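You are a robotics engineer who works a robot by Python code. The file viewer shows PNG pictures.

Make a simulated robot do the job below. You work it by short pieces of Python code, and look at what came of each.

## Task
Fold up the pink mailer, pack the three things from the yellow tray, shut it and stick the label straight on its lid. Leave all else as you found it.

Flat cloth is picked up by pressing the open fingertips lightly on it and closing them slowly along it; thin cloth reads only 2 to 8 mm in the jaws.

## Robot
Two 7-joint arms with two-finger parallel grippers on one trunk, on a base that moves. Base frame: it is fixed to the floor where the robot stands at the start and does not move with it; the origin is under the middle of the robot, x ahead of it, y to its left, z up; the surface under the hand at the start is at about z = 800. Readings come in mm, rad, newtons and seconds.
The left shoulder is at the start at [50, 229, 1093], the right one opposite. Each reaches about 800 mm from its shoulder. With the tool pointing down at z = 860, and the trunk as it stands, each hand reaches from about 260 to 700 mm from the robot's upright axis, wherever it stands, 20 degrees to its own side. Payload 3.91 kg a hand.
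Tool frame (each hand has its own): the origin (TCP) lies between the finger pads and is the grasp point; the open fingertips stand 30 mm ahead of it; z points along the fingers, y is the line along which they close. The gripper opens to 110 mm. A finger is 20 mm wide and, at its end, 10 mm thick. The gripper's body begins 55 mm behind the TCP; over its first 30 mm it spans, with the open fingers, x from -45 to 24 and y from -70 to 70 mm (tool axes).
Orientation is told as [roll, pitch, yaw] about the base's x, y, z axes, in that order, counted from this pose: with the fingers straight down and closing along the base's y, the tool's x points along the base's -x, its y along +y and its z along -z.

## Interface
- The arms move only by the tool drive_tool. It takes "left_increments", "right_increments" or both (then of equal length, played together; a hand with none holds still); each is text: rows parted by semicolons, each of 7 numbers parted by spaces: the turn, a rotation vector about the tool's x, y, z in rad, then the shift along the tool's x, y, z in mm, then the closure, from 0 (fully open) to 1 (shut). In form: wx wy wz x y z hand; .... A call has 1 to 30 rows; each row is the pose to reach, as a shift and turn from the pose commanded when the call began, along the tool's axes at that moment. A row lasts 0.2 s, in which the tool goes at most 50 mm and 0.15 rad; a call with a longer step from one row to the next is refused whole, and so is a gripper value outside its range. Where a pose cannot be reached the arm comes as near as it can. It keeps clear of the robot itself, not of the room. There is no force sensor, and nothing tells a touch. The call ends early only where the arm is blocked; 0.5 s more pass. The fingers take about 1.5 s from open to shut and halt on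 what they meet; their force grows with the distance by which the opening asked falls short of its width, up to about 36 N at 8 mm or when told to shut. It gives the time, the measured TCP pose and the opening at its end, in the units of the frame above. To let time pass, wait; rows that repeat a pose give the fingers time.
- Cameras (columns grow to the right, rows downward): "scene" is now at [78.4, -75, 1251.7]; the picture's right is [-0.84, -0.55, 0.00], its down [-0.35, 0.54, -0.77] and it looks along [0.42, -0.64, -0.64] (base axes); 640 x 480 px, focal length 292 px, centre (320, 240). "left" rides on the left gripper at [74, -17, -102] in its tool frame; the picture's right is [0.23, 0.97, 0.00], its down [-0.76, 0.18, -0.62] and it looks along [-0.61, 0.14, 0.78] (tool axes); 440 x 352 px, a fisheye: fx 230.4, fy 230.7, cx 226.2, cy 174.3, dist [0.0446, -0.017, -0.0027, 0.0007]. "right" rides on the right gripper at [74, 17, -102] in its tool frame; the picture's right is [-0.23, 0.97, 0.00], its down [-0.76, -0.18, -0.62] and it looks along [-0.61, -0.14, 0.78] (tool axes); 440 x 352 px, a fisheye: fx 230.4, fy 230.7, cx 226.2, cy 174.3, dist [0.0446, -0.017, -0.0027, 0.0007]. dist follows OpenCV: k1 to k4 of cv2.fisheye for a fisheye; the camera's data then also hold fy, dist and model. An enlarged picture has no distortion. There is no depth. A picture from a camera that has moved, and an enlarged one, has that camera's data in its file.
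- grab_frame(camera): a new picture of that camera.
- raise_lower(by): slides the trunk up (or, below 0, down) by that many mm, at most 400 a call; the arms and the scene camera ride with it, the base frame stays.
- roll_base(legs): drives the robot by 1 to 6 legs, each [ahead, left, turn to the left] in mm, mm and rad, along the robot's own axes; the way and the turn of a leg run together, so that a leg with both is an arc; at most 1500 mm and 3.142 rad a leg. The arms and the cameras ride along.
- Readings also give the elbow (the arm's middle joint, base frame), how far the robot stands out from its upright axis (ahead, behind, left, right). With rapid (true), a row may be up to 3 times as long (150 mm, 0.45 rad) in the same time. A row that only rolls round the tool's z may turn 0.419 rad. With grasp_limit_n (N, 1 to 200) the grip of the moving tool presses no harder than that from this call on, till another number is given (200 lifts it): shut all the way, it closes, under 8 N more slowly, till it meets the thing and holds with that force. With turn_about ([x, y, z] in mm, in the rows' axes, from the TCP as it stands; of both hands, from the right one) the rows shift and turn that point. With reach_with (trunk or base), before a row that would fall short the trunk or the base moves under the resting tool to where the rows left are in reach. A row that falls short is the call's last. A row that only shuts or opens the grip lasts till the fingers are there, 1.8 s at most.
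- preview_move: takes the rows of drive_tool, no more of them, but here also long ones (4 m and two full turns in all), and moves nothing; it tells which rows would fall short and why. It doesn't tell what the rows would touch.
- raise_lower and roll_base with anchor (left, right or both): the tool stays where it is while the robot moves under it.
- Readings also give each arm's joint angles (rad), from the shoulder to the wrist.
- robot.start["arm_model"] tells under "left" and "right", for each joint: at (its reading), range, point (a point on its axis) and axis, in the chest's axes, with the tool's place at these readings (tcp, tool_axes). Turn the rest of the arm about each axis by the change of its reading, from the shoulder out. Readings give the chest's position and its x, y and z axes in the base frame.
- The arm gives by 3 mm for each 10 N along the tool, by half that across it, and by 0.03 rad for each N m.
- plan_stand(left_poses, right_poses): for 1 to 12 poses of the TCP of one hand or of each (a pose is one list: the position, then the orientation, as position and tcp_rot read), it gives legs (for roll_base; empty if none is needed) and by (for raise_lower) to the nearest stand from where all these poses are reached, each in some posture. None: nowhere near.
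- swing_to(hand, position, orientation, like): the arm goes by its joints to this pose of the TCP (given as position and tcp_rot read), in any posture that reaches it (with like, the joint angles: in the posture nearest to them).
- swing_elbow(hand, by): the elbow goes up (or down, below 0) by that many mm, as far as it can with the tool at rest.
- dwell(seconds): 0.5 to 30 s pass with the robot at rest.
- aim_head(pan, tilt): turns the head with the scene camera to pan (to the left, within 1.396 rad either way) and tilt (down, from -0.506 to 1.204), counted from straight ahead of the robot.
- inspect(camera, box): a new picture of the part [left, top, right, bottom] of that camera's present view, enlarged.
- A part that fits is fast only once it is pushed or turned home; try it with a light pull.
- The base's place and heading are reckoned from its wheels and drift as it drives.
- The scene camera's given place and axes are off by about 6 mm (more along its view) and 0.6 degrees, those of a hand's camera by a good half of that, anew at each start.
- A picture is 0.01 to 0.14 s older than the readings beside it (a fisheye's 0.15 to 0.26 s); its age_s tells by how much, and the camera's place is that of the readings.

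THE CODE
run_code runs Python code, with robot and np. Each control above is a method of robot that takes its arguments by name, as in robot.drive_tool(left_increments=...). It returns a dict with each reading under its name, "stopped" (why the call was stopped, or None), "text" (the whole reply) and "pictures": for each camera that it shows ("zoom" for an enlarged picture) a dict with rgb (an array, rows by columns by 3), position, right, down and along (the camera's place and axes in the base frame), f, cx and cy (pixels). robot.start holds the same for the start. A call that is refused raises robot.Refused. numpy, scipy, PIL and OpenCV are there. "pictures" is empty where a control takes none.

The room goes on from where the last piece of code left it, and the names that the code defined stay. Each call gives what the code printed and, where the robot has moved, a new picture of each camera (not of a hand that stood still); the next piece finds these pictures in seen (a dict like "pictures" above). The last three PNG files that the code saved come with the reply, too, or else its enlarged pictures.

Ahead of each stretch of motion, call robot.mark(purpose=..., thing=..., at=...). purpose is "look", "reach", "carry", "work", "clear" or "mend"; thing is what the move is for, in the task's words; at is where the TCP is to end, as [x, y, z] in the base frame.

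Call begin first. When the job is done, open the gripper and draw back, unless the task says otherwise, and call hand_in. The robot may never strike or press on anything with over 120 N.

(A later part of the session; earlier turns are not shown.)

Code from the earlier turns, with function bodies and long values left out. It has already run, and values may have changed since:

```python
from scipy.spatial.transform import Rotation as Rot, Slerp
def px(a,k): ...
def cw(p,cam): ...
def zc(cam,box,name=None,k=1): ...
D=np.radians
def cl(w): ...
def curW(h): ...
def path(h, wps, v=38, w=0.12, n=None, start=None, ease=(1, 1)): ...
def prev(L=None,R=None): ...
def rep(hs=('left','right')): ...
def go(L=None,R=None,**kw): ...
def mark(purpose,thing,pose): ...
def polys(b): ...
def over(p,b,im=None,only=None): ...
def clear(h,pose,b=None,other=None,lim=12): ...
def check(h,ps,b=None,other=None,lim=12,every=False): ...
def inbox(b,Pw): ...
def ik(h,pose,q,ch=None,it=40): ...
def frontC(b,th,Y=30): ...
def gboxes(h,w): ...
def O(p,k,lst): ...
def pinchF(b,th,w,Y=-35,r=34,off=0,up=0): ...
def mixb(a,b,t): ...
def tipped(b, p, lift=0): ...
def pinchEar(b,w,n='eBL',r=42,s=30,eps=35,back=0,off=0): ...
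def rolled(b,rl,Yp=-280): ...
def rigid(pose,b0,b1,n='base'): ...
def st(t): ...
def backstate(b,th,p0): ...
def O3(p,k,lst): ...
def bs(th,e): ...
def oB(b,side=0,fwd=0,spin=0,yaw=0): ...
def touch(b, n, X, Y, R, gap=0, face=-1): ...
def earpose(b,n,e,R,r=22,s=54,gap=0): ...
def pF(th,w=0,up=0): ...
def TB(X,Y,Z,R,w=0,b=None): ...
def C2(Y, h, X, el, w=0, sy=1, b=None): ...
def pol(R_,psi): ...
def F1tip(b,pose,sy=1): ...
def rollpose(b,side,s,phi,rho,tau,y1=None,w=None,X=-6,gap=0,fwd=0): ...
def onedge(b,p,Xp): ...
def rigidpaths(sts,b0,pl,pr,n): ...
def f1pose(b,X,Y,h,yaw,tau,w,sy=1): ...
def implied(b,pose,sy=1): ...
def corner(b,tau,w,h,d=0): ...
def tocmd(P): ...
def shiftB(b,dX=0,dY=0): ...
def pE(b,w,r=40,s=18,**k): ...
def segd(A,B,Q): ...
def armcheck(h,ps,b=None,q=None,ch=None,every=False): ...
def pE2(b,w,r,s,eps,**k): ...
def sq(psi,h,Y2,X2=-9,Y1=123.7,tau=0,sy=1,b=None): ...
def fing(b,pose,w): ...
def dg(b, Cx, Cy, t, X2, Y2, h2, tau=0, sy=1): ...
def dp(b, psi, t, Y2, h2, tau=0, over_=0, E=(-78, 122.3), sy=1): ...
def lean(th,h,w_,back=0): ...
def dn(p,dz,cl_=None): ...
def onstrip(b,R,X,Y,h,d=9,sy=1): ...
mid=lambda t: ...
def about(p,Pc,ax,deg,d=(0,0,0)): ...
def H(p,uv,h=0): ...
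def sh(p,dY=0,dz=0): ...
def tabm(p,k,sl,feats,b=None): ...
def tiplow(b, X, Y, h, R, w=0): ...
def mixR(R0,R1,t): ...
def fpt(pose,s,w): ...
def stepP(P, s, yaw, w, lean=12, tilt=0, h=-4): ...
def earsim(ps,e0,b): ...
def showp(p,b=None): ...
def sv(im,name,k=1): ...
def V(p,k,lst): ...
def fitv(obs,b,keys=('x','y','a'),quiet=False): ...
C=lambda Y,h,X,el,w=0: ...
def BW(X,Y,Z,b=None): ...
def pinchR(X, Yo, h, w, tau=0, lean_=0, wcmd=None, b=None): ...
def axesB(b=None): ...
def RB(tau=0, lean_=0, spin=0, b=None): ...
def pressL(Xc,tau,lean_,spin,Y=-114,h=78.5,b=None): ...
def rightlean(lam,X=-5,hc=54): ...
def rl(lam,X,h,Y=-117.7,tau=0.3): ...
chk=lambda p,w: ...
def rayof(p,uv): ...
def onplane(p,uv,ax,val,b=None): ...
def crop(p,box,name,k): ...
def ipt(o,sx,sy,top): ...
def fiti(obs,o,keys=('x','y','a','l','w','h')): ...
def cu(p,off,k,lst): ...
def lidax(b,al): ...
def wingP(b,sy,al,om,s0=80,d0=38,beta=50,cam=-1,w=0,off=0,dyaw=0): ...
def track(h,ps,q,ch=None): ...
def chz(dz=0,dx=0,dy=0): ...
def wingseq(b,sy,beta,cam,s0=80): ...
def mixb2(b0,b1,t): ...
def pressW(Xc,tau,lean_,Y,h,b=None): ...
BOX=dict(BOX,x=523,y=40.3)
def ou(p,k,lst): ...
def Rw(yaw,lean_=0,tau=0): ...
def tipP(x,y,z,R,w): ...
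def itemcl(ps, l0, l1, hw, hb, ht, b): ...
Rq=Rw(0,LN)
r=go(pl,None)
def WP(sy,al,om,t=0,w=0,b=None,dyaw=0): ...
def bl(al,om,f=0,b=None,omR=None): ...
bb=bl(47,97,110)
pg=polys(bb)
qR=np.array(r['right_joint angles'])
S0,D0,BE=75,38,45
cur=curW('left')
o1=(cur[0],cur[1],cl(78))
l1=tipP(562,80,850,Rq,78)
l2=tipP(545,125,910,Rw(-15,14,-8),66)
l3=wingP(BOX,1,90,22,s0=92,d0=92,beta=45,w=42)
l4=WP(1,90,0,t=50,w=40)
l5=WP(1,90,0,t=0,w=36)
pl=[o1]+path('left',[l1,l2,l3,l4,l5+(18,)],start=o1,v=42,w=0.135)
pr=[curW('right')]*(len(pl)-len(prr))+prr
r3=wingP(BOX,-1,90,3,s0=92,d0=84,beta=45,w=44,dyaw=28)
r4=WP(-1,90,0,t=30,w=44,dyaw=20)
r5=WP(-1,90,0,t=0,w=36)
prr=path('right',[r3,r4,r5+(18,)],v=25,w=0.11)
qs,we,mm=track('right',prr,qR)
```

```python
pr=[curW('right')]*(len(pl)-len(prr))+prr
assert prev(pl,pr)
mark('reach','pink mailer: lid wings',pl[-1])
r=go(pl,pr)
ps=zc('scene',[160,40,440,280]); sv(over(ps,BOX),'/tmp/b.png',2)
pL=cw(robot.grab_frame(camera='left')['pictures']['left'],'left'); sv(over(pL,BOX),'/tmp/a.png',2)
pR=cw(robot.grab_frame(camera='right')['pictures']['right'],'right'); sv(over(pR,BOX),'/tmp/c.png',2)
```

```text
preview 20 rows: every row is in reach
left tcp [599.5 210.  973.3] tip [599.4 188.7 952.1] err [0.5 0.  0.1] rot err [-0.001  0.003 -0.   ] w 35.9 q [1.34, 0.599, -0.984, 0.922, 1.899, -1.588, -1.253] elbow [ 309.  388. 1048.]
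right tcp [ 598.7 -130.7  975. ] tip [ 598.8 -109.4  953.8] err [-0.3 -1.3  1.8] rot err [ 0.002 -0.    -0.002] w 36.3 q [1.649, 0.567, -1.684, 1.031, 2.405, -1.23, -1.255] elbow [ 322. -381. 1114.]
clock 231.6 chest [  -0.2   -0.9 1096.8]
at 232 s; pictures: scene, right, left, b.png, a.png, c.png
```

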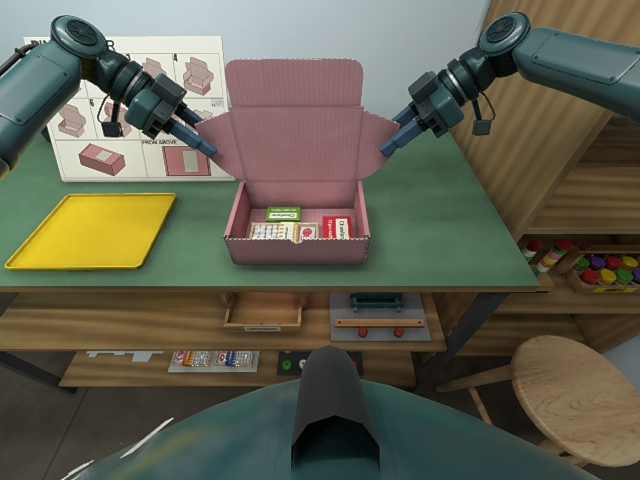

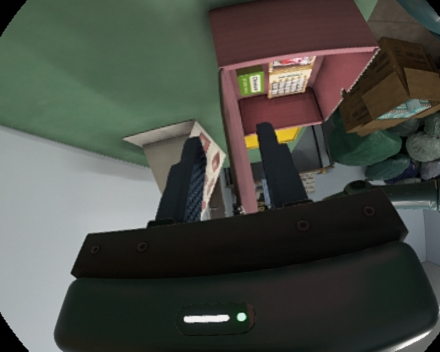

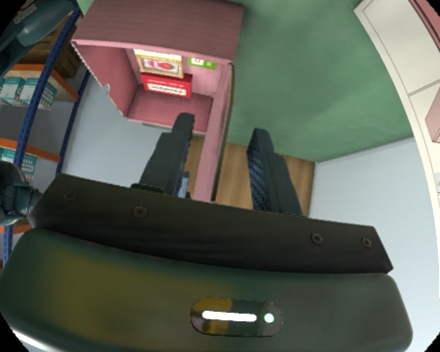

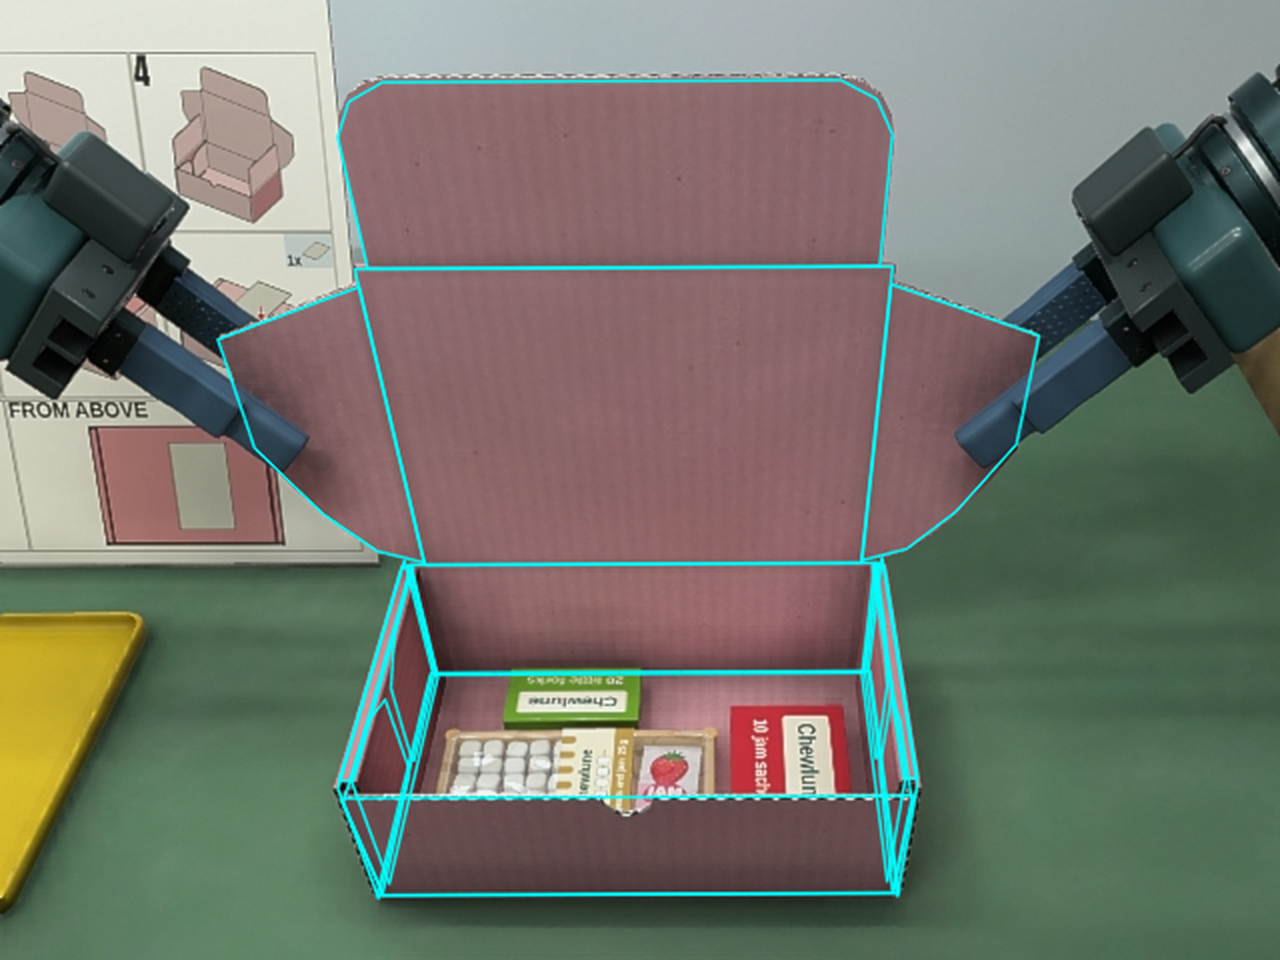

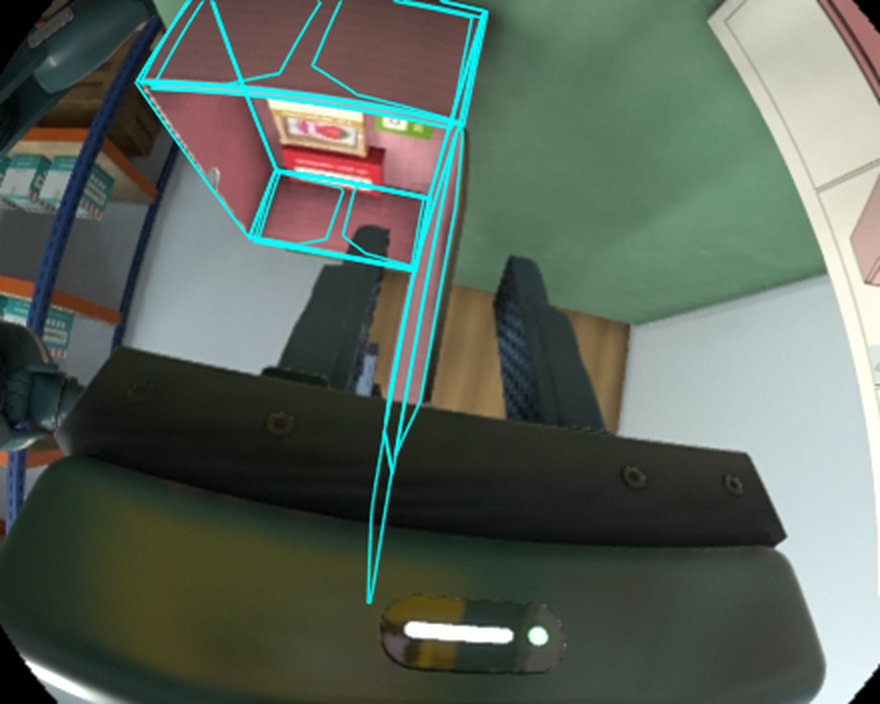

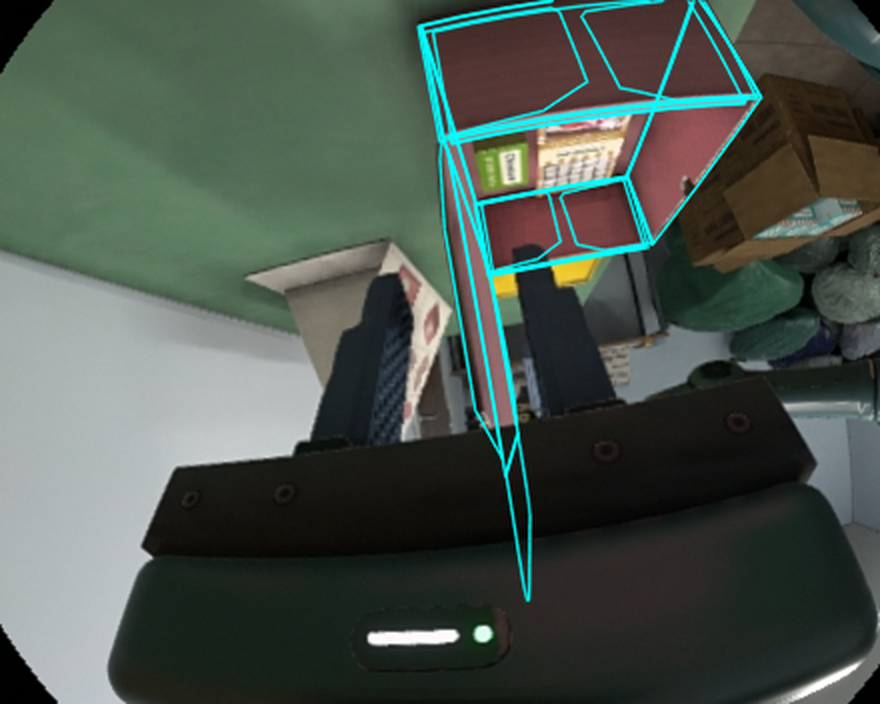

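```python
BLw=shiftB(BOX,1.0,0.3); BRw=shiftB(BOX,0,0.3)
def WS(seq):
    return [WP(1,al,om,w=0,b=BLw) for al,om in seq],[WP(-1,al,om,w=0,b=BRw) for al,om in seq]
oms=[2,7,14,21.5,29,36.5,44,51.5,59,66.5,74,81,87.5,93,96.5,97,97,97,97,97,97]
als=[90,90,90,90,90,90,90,90,90,89.5,88.5,87,85,82,78,72,65,58,52,48.5,47]
seq=[(90,0)]+list(zip(als,oms))
pl,pr=WS(seq)
print(prev(pl,pr)); armcheck('left',pl,BOX); armcheck('right',pr,BOX)
qs,we,mm=track('right',pr,np.array(r['right_joint angles'])); print(we,mm,np.round(qs[-1],2))
qs,we,mm=track('left',pl,np.array(r['left_joint angles'])); print(we,mm,np.round(qs[-1],2))
```

```text
preview 22 rows: every row is in reach
True
left arm nearest {}
right arm nearest {'shelf': (17, 1)}
0.0036785366071288607 0.14243757577601945 [ 1.57  0.24 -2.23  2.01 -0.06 -1.86  2.28]
0.000578074611770269 0.30544751703867856 [ 0.92  0.73 -1.55  2.14 -0.59 -1.51  1.73]
at 232 s; pictures: scene
```

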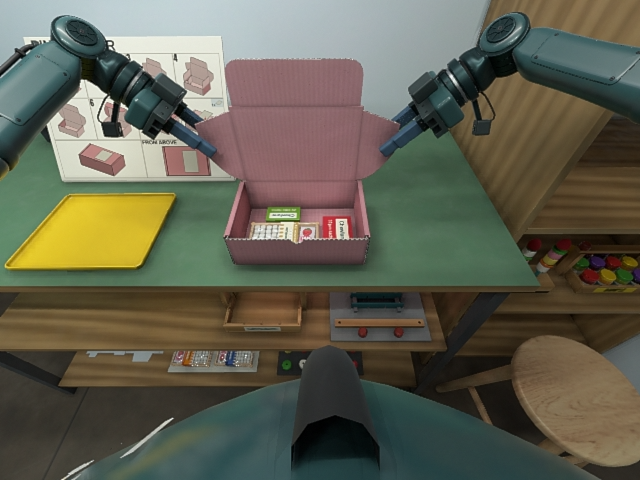

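```python
cL=curW('left'); cR=curW('right')
mark('work','pink mailer: fold the lid wings in',pl[-1])
r=go([(cL[0],cL[1],1.0)],[(cR[0],cR[1],1.0)],grasp_limit_n=20)
assert r['left_gripper_width']<6 and r['right_gripper_width']<6
seq=list(zip([90,90,90,90,90,90,90,90,90,89.5,88.5,87,85,82,78.5,77],[2,7,14,21.5,29,36.5,44,51.5,59,66.5,74,81,87.5,93,96.3,97]))
pl,pr=WS(seq)
r=go(pl,pr)
bb=bl(77,97)
ps=zc('scene',[160,40,440,280]); sv(over(ps,bb),'/tmp/b.png',2)
pL=cw(robot.grab_frame(camera='left')['pictures']['left'],'left'); sv(over(pL,bb),'/tmp/a.png',2)
pR=cw(robot.grab_frame(camera='right')['pictures']['right'],'right'); sv(over(pR,bb),'/tmp/c.png',2)
```

```text
left tcp [599.4 209.9 973.3] tip [599.3 188.7 952.1] err [0.4 0.  0.1] rot err [-0.001  0.003 -0.   ] w 2.6 q [1.34, 0.599, -0.983, 0.922, 1.901, -1.588, -1.253] elbow [ 309.  388. 1048.]
right tcp [ 598.7 -130.7  975. ] tip [ 598.7 -109.4  953.8] err [-0.3 -1.3  1.8] rot err [ 0.002  0.001 -0.   ] w 2.2 q [1.649, 0.567, -1.684, 1.031, 2.405, -1.23, -1.253] elbow [ 322. -381. 1114.]
clock 233.5 chest [  -0.2   -0.9 1096.8]
left tcp [523.3 143.7 959.9] tip [548.6 146.2 943.9] err [ 2.2 -0.   2.4] rot err [-0.002  0.001 -0.006] w 2.2 q [1.147, 0.691, -1.23, 2.126, 0.325, -1.585, 1.356] elbow [ 277.  413. 1003.]
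right tcp [520.7 -61.9 960.5] tip [546.1 -64.3 944.6] err [0.6 0.7 3. ] rot err [ 0.001 -0.003  0.009] w 2.4 q [1.927, 0.337, -2.066, 2.004, 0.703, -1.379, 2.039] elbow [ 330. -316. 1192.]
clock 237.1 chest [  -2.3   -2.  1097.2]
at 237 s; pictures: scene, right, left, b.png, a.png, c.png
```

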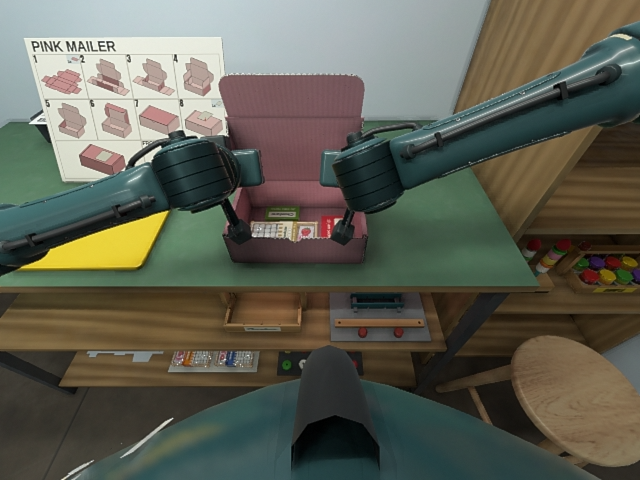

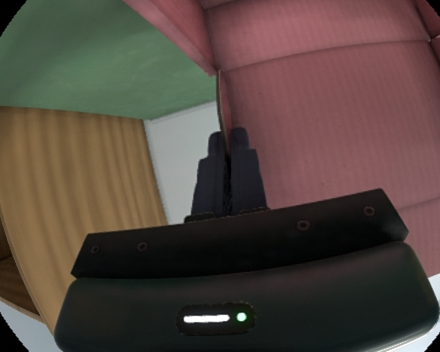

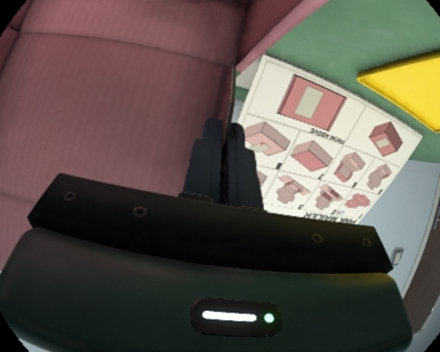

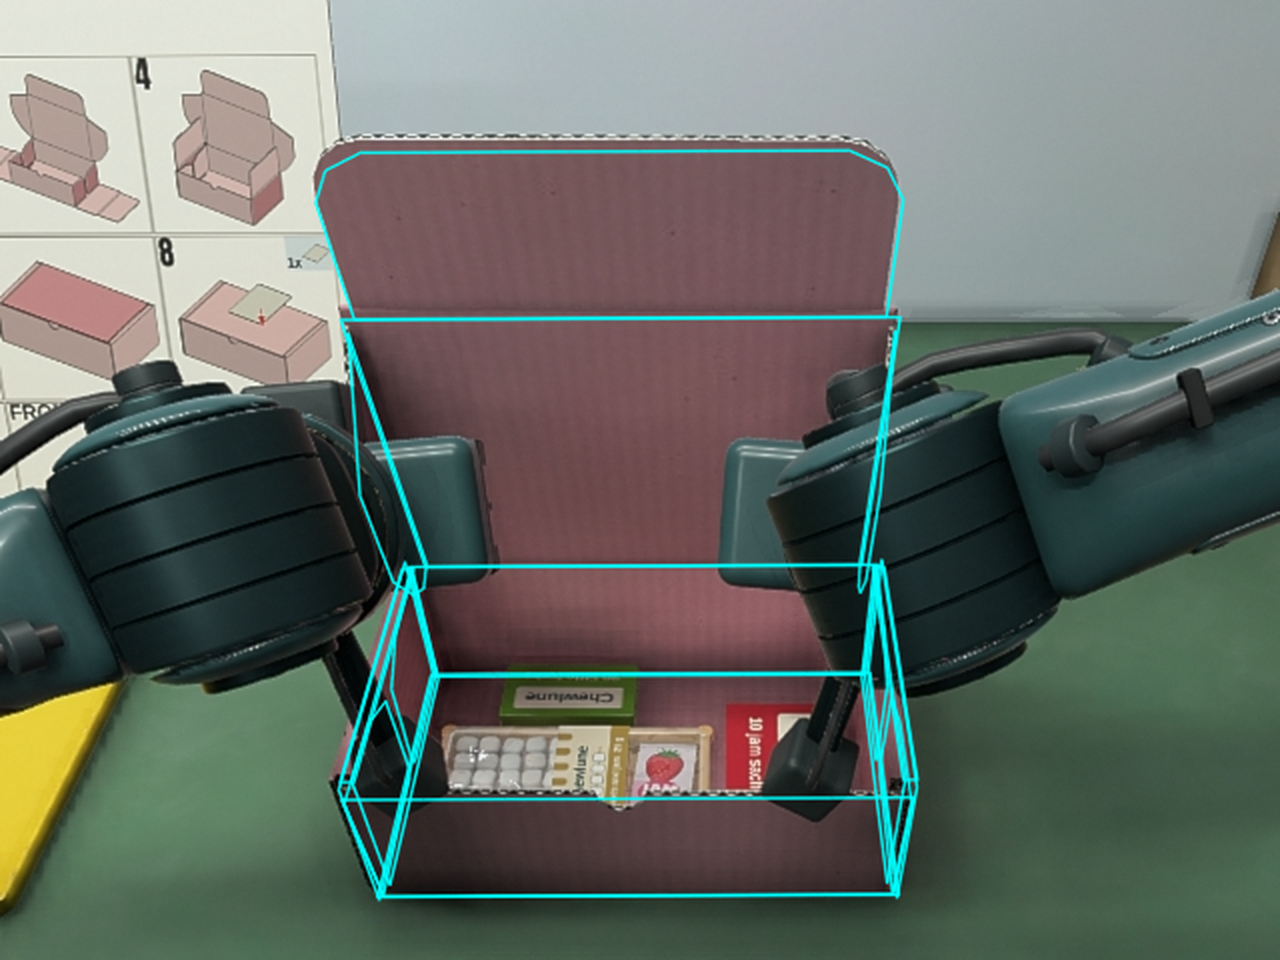

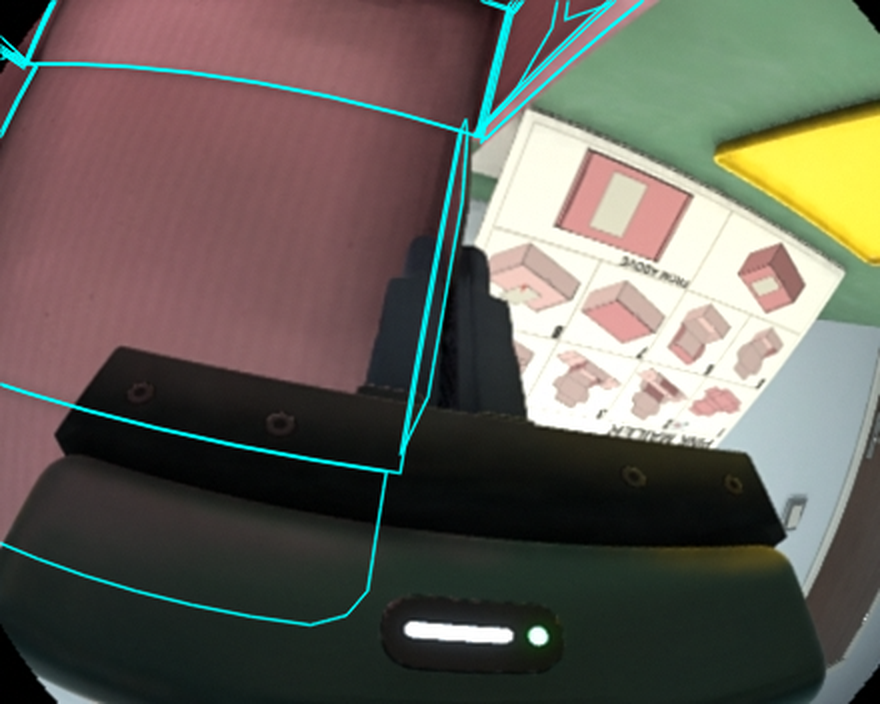

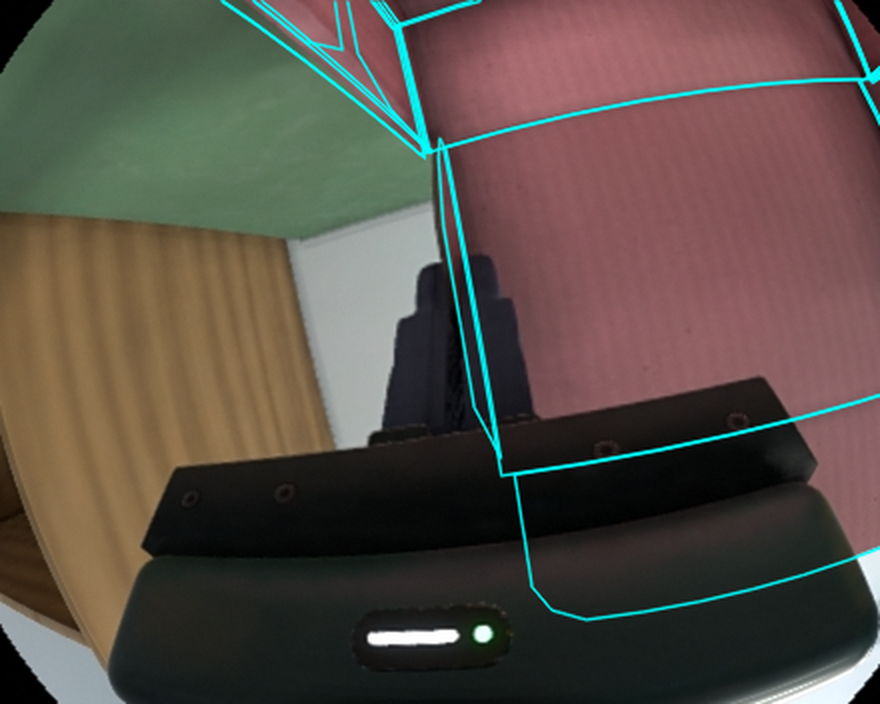

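```python
pa=zc('left',[205,30,275,100],'/tmp/a.png',2)
pb=zc('right',[180,35,250,105],'/tmp/b.png',2)
```

```text
at 237 s; pictures: a.png, b.png
```

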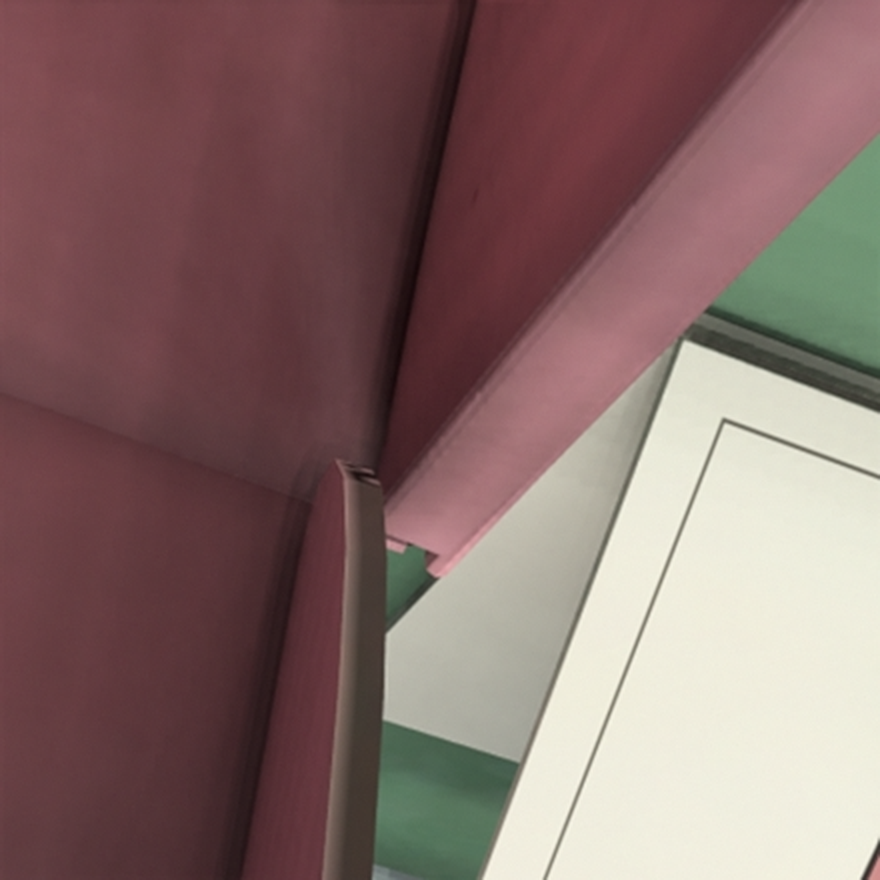

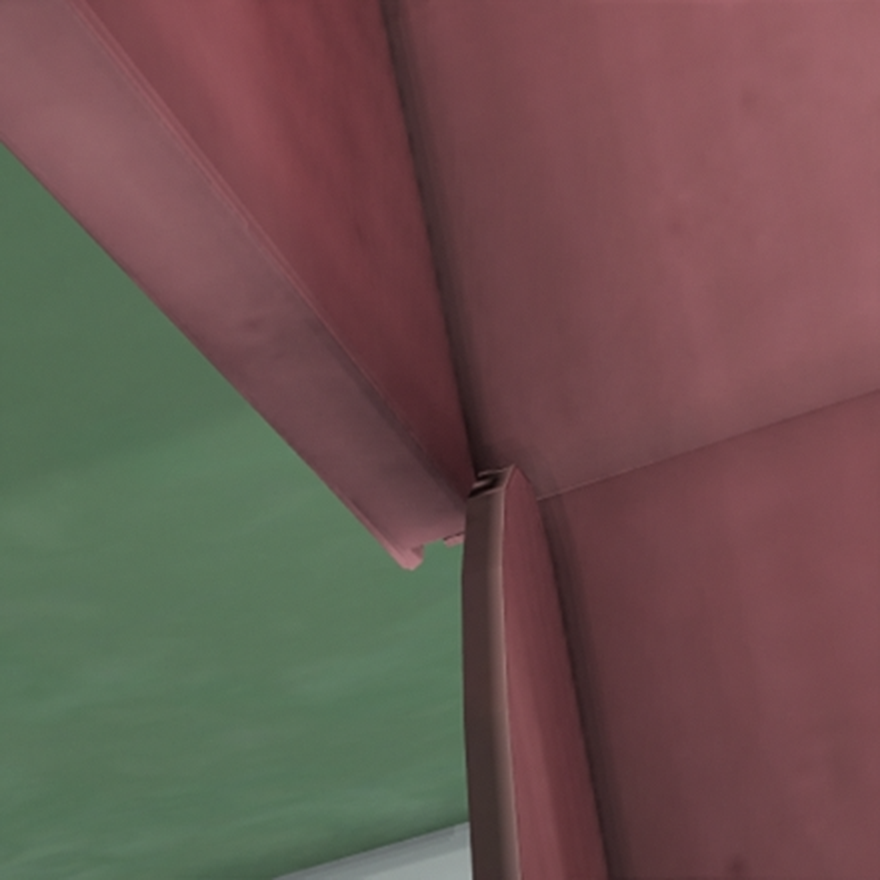

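```python
seq=[(a_,97) for a_ in (75,70,64,58,52.5,48.5,47)]
pl,pr=WS(seq)
mark('work','pink mailer: lower the lid with its wings inside',pl[-1])
r=go(pl,pr)
bb=bl(47,97)
ps=zc('scene',[160,80,440,300]); sv(over(ps,bb),'/tmp/b.png',2)
pL=cw(robot.grab_frame(camera='left')['pictures']['left'],'left'); sv(over(pL,bb),'/tmp/a.png',2)
pR=cw(robot.grab_frame(camera='right')['pictures']['right'],'right'); sv(over(pR,bb),'/tmp/c.png',2)
```

```text
left tcp [493.2 143.1 906.5] tip [523.1 145.4 905.4] err [ 1.8 -0.7 -0.8] rot err [ 0.005 -0.003 -0.01 ] w 2.0 q [0.897, 0.735, -1.51, 2.142, -0.6, -1.485, 1.707] elbow [237. 421. 943.]
right tcp [490.7 -62.2 908.4] tip [520.5 -64.7 907.3] err [0.3 0.4 1.1] rot err [-0.001 -0.003  0.002] w 2.5 q [1.67, 0.168, -2.316, 2.012, 0.045, -1.861, 2.402] elbow [ 359. -265. 1112.]
clock 239.2 chest [  -0.8   -2.5 1096.2]
at 239 s; pictures: scene, right, left, b.png, a.png, c.png
```

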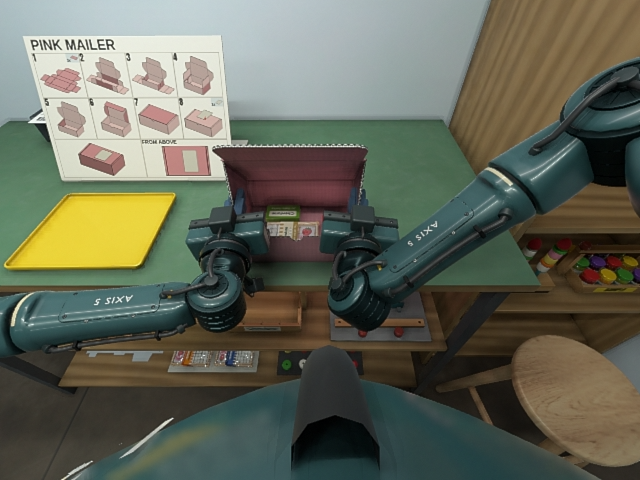

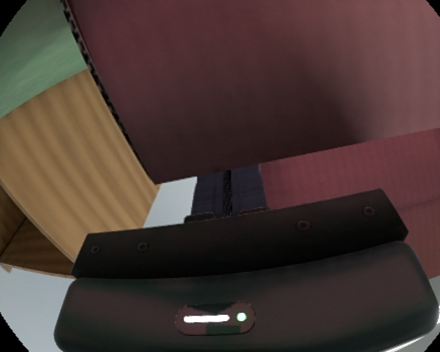

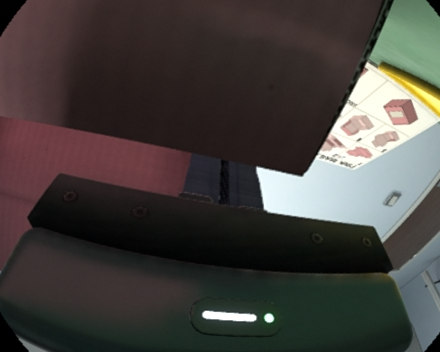

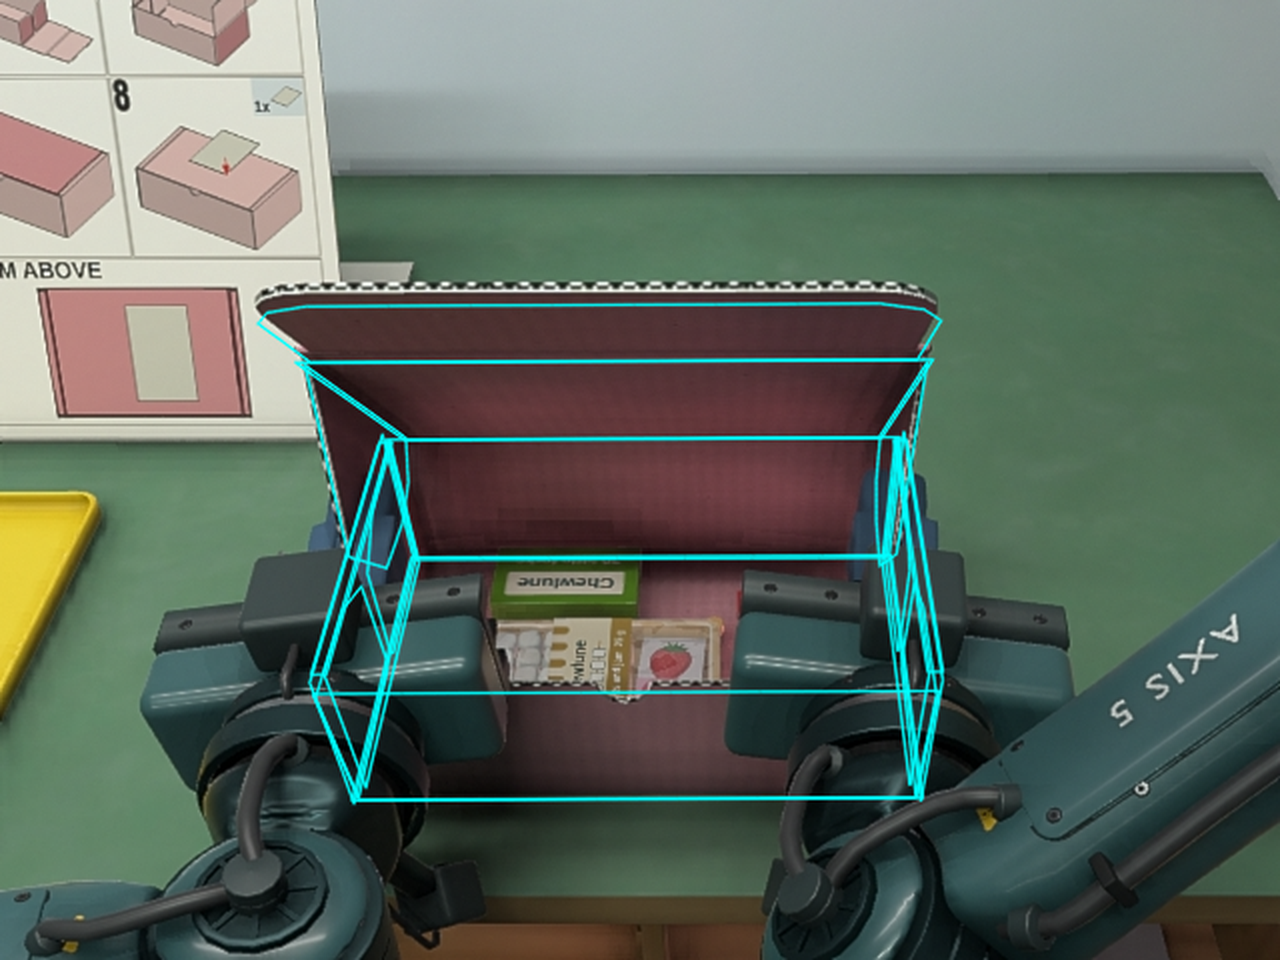

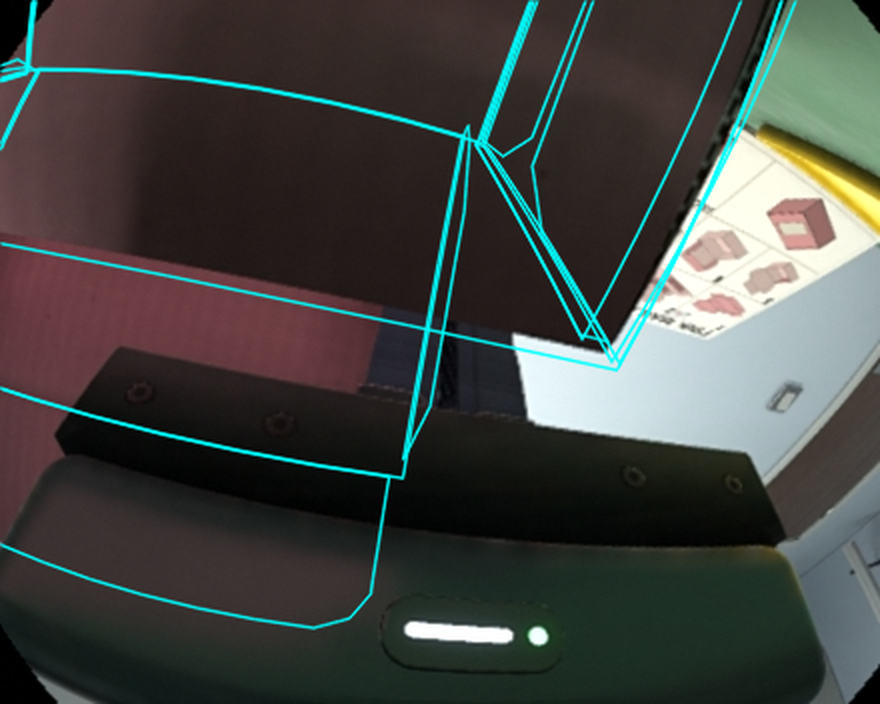

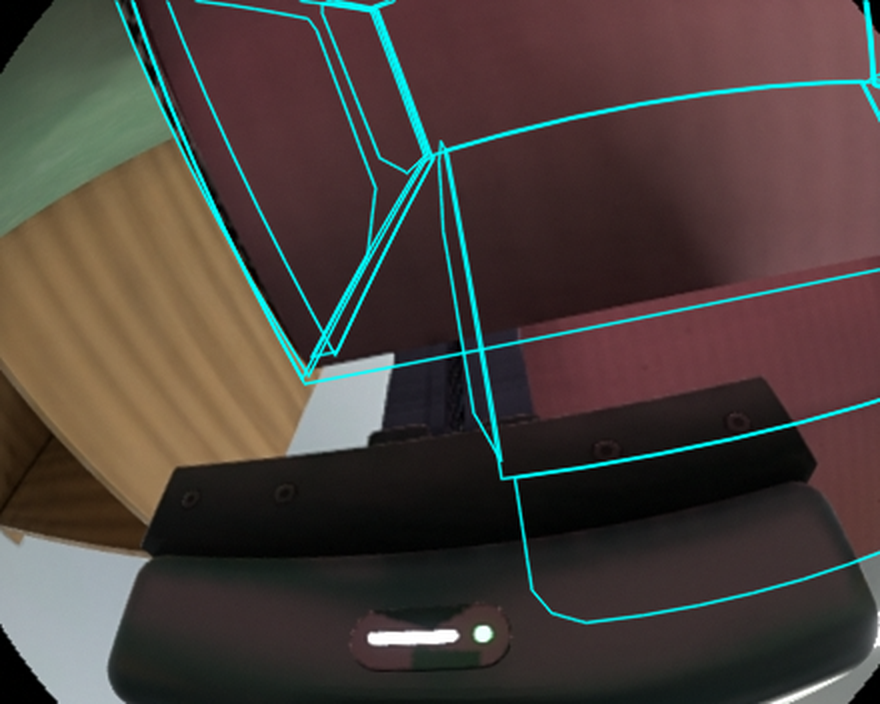

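```python
ps=zc('scene',[200,135,385,275],'/tmp/a.png',2)
```

```text
at 239 s; pictures: a.png
```

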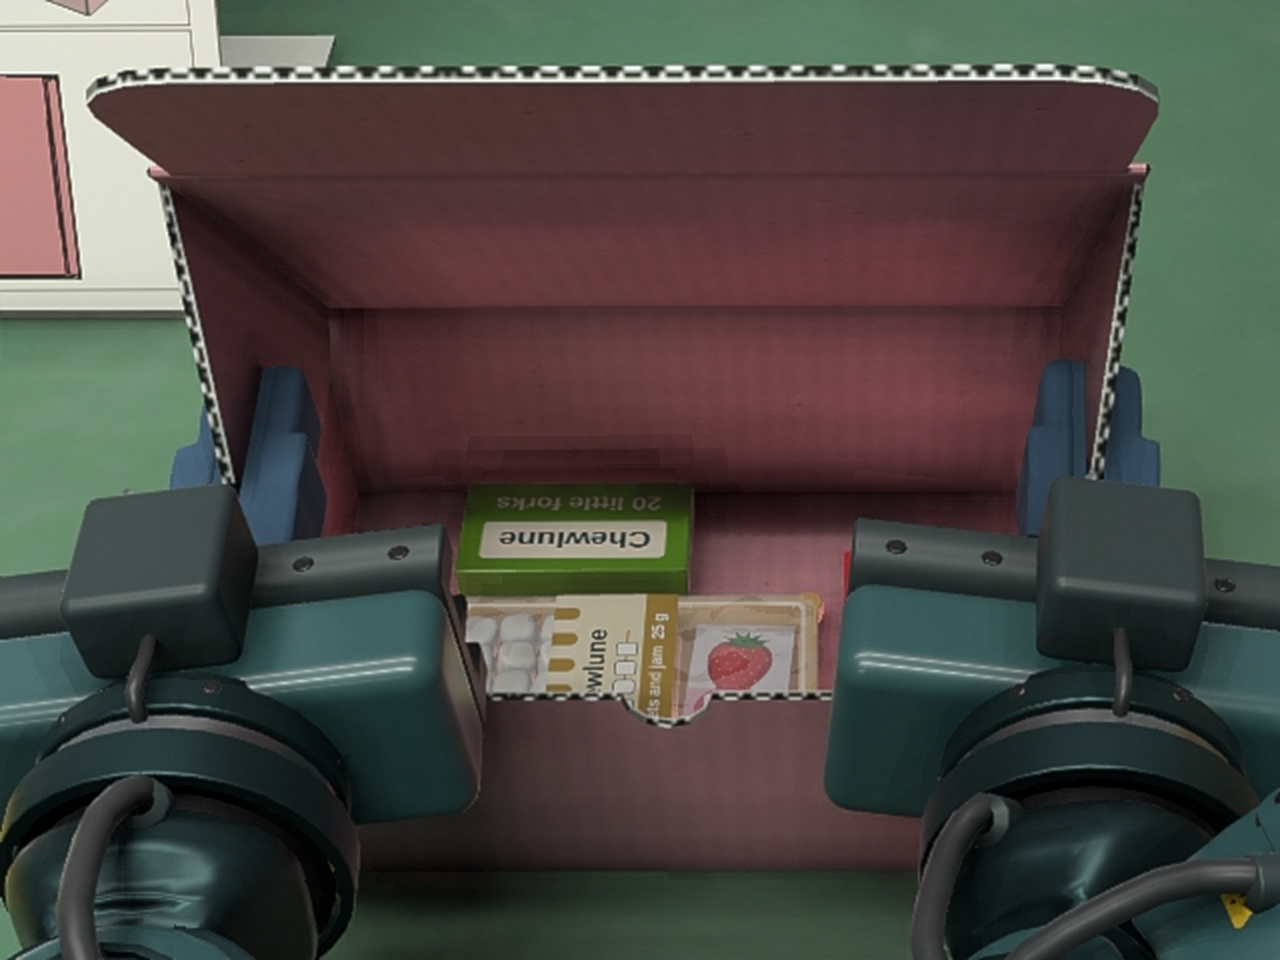

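```python
ob=V(ps,2,[((150,172),'lid',2),((1149,168),'lid',3),((325,306),'lid',1),((1066,303),'lid',0)])
bb=fitv(ob,bl(47,97),('x','y','a','lid'))
print('front top',np.round(onplane(ps,px((667,695),2),2,73.7,bb),1),'front foot',np.round(onplane(ps,px((667,868),2),2,-2,bb),1),'back foot',np.round(onplane(ps,px((760,491),2),2,0,bb),1))
for uv in [(620,73)]:
    o,d=rayof(ps,px(uv,2)); Hn,s,dd,Yb=lidax(bb,90-bb['lid']); E=Hn+149*s
    o1=inbox(bb,o); d1=inbox(bb,o+d)-o1; E1=inbox(bb,E)
    from scipy.optimize import brentq
    f=lambda t: np.hypot(*((o1+t*d1-E1)[[0,2]]))-68
    t=brentq(f,250,420); P=o1+t*d1; print('flap tip',np.round(P,1),'elev',np.degrees(np.arctan2(P[2]-E1[2],E1[0]-P[0])),'E',np.round(E1,1))
```

```text
{'x': 526.6, 'y': 40.6, 'a': -0.1, 'lid': 42.1} resid mm [[0.3, 0.0], [-0.4, -0.0], [-0.8, -0.1], [0.8, -0.0]]
front top [-81.1   0.1  73.7] front foot [-75.8   5.2  -2. ] back foot [ 75.8 -17.   -0. ]
flap tip [-70.3  -0.9 234.3] elev 47.01603635218739 E [-23.9  -0.  184.5]
at 239 s; pictures: none, as the robot has not moved
```

```python
BOX=dict(BOX,x=bb['x'],y=bb['y'],a=bb['a'],F=86); AL=90-bb['lid']
def cframe(lam,tau,b=None):
    Xb,Yb,Zb=axesB(b); l=D(lam); t=D(tau)
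    a=np.sin(l)*Xb-np.cos(l)*Zb; j=np.cos(l)*Xb+np.sin(l)*Zb
    z=np.cos(t)*a+np.sin(t)*Yb; x=np.sin(t)*a-np.cos(t)*Yb
    return a,j,np.column_stack([x,np.cross(z,x),z])
def cgrip(al,f,rF,w,lam,tau=35,Yc=-62,b=None,gap=0):
    b=b or BOX; Xb,Yb,Zb=axesB(b); Hn,s,d,_=lidax(b,al); E=Hn+149*s; e=D(al-f)
    u=-np.cos(e)*Xb+np.sin(e)*Zb; n=np.sin(e)*Xb+np.cos(e)*Zb
    Cc=E+rF*u+(1.5+gap)*n+Yc*Yb
    a,j,R=cframe(lam,tau,b)
    c2=-5*j-4*a-4.6*n; sup=c2 if c2@(-n)>0 else 0*n
    tip=Cc-sup+w/2*j-10*np.sin(D(tau))*a
    return (tip-30*R[:,2],R,cl(w))
FK=[(0,44,46,4),(20,42,46,5),(40,39,47,6),(60,34,48,7),(80,32,47,7),(95,32,44,7),(110,32,40,7)]
for f,rF,w,lam in FK:
    P=cgrip(AL,f,rF,w,lam); c=clear('right',P,bl(AL,97,f,omR=88),chk(curW('left'),2),22)
    print(f,np.round(inbox(BOX,P[0]+30*P[1][:,2])),sorted(c.items(),key=lambda kv:kv[1])[:6])
cur=curW('right'); o1=(cur[0],cur[1],cl(24))
Pf=cgrip(AL,0,44,46,4,gap=5)
def mixRR(R0,R1,t): return R0@Rot.from_rotvec(t*Rot.from_matrix(R0.T@R1).as_rotvec()).as_matrix()
print('turn',np.degrees(Rot.from_matrix(cur[1].T@Pf[1]).magnitude()))
def TQ(X,Y,h,R,w): return (BW(X,Y,h)-30*R[:,2],R,cl(w))
e1=TQ(-58,-103,108,mixRR(cur[1],Pf[1],0.06),24); e2=TQ(-84,-132,140,mixRR(cur[1],Pf[1],0.33),30); e3=TQ(-66,-142,212,mixRR(cur[1],Pf[1],0.68),40); e4=TQ(-32,-100,242,mixRR(cur[1],Pf[1],0.95),46)
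prX=[o1]+path('right',[e1,e2,e3,e4,Pf],start=o1,v=36,w=0.135)
print(len(prX))
for x in prX: print(np.round(inbox(BOX,x[0]+30*x[1][:,2])),end='; ')
check('right',prX,bl(AL,97,1,omR=88),other=chk(curW('left'),2),lim=14); armcheck('right',prX,bl(AL,97,1))
prF=path('right',[cgrip(AL,*k) for k in FK],start=Pf,v=9,w=0.1)
print(len(prF),prev(None,prX+prF[:30-len(prX)]))
```

```text
0 [-21. -62. 225.] [('tip+/flap', -0.2), ('fin+/flap', 7.8)]
20 [-30. -62. 214.] [('tip+/flap', 0.3), ('fin+/flap', 13.6)]
40 [-34. -62. 201.] [('tip+/flap', 2.0), ('fin+/flap', 18.9), ('tip-/lid', 19.1), ('tip-/flap', 19.1)]
60 [-30. -62. 189.] [('tip+/flap', 2.3), ('tip-/lid', 14.5), ('tip-/flap', 18.0), ('fin+/flap', 21.4)]
80 [-29. -62. 177.] [('tip+/flap', 3.2), ('tip-/lid', 7.0), ('tip-/flap', 16.8), ('fin-/lid', 18.0), ('fin-/flap', 18.3), ('fin+/flap', 19.6)]
95 [-26. -62. 170.] [('tip+/flap', 3.2), ('tip-/lid', 4.2), ('fin-/lid', 14.8), ('fin+/flap', 17.0), ('tip-/flap', 18.0), ('fin-/flap', 18.0)]
110 [-21. -62. 165.] [('tip-/lid', 2.9), ('tip+/flap', 3.0), ('fin-/lid', 13.1), ('fin+/flap', 13.3), ('tip-/flap', 19.9), ('fin-/flap', 19.9)]
turn 106.12016696311132
18
[  -6. -106.  103.]; [ -27. -105.  104.]; [ -57. -103.  108.]; [ -67. -105.  113.]; [ -75. -114.  120.]; [ -81. -125.  130.]; [ -84. -132.  140.]; [ -84. -135.  152.]; [ -82. -138.  166.]; [ -77. -140.  182.]; [ -72. -142.  197.]; [ -67. -142.  210.]; [ -61. -139.  220.]; [ -53. -131.  231.]; [ -43. -118.  239.]; [ -34. -103.  242.]; [-23. -79. 236.]; [-17. -62. 228.]; right 18 rows; nearest: {'cam/table': (10.9, 0), 'rail/F': (12.8, 0), 'tip-/wR': (2.3, 0), 'fin-/wR': (2.3, 0), 'tip+/flap': (5.4, 17), 'fin+/flap': (13.8, 17)}
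right arm nearest {}
preview 28 rows: right hand would fall short: row 8 (row 8: joint 4 at its end (1 is at the shoulder); short by 15.0 mm and 0.122 rad; another posture of the arm reaches the last pose; with reach_with the robot looks for a place from which the rows are in reach)
10 False
at 239 s; pictures: scene
```

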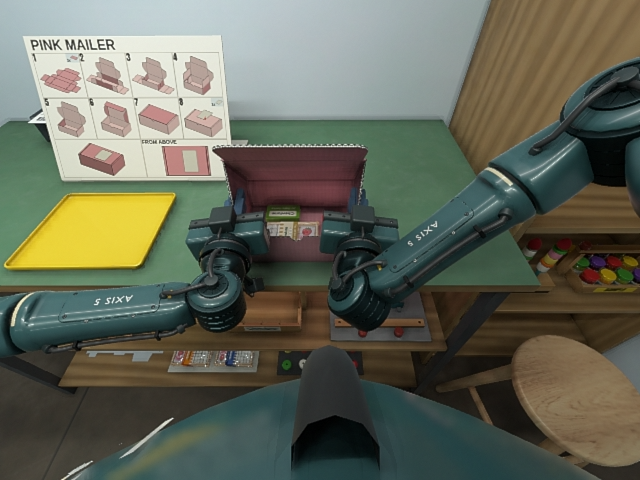

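```python
print(np.degrees(Rot.from_matrix(RB(35,4,-90).T@Pf[1]).magnitude()))
e1=TQ(-56,-104,114,RB(0,76,0),24); e2=TQ(-72,-134,150,RB(4,52,-12),28); e3=TQ(-60,-146,212,RB(16,26,-45),38); e4=TQ(-32,-102,243,RB(31,8,-82),46)
prX=[o1]+path('right',[e1,e2,e3,e4,Pf],start=o1,v=36,w=0.14)
print(len(prX))
for x in prX: print(np.round(inbox(BOX,x[0]+30*x[1][:,2])),round(np.linalg.norm(x[0]-190*x[1][:,2]-[50,-229,1097])),end='; ')
check('right',prX,bl(AL,97,1,omR=88),other=chk(curW('left'),2),lim=18); armcheck('right',prX,bl(AL,97,1))
print(prev(None,prX+prF[:30-len(prX)]))
```

```text
2.405202041782376
19
[  -6. -106.  103.] 360; [ -24. -105.  105.] 339; [ -52. -104.  112.] 302; [ -60. -106.  120.] 283; [ -66. -116.  130.] 267; [ -70. -128.  142.] 261; [ -72. -135.  153.] 264; [ -72. -139.  167.] 269; [ -69. -142.  181.] 284; [ -66. -145.  195.] 304; [ -62. -146.  206.] 328; [ -59. -145.  215.] 349; [ -54. -141.  223.] 363; [ -49. -134.  231.] 380; [ -44. -125.  237.] 399; [ -38. -114.  241.] 419; [ -32. -101.  243.] 440; [-22. -77. 235.] 458; [-17. -62. 228.] 468; right 19 rows; nearest: {'cam/table': (10.9, 0), 'rail/F': (12.8, 0), 'rail/eFR': (14.3, 0), 'tip+/wR': (17.0, 0), 'tip-/wR': (2.3, 0), 'fin-/wR': (2.3, 0), 'tip-/sR': (16.5, 0), 'fin-/sR': (16.3, 0), 'rail/sR': (16.5, 0), 'tip-/tR': (16.5, 0), 'fin-/tR': (16.3, 0), 'tip-/rR': (17.0, 0), 'fin-/rR': (16.8, 0), 'tip+/flap': (5.4, 18), 'fin+/flap': (13.8, 18)}
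right arm nearest {}
preview 29 rows: every row is in reach
True
at 239 s; pictures: scene
```

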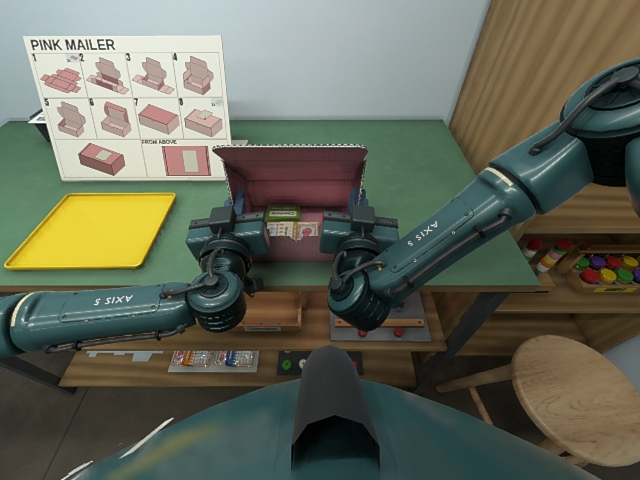

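```python
prF1=path('right',[cgrip(AL,*k) for k in FK[:3]],start=Pf,v=9,w=0.1,ease=(0,1))
pr=prX+prF1
cL=curW('left'); pl=[(cL[0],cL[1],1.0)]*len(pr)
mark('reach','pink mailer: lid flap',Pf)
r=go(pl[:len(prX)],prX,grasp_limit_n=200)
mark('work','pink mailer: fold the lid flap',prF1[-1])
r=go(None,prF1)
bb=bl(AL,97,40,omR=88)
ps=zc('scene',[170,80,450,300]); sv(over(ps,bb),'/tmp/b.png',2)
pR=cw(robot.grab_frame(camera='right')['pictures']['right'],'right'); sv(over(pR,bb),'/tmp/c.png',2)
rep(('left',))
```

```text
left tcp [492.8 144.3 907.8] tip [522.7 146.7 906.7] err [1.4 0.5 0.5] rot err [ 0.006 -0.002 -0.005] w 2.0 q [0.894, 0.733, -1.511, 2.135, -0.606, -1.485, 1.714] elbow [238. 420. 948.]
right tcp [ 506.4  -41.  1053.8] tip [ 508.2  -23.7 1029.4] err [-0.9 -2.5 -2. ] rot err [ 0.006  0.    -0.004] w 46.0 q [1.876, 0.574, -1.658, 1.532, 2.142, -1.122, -0.686] elbow [ 308. -383. 1175.]
clock 244.0 chest [  -0.9   -2.4 1098.8]
right tcp [ 489.3  -39.2 1034. ] tip [ 491.9  -21.8 1009.7] err [-1.1 -0.7  6. ] rot err [ 0.01   0.002 -0.003] w 46.1 q [1.852, 0.628, -1.674, 1.658, 2.073, -1.04, -0.644] elbow [ 300. -399. 1170.]
clock 245.5 chest [  -1.3   -2.4 1098.8]
left tcp [492.5 143.6 907.2] tip [522.4 146.  906.3] err [ 1.1 -0.2 -0.1] rot err [ 0.005 -0.008 -0.007] w 2.0 q [0.89, 0.731, -1.515, 2.128, -0.616, -1.484, 1.719] elbow [236. 421. 945.]
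clock 245.5 chest [  -1.3   -2.4 1098.8]
at 246 s; pictures: scene, right, left, b.png, c.png
```

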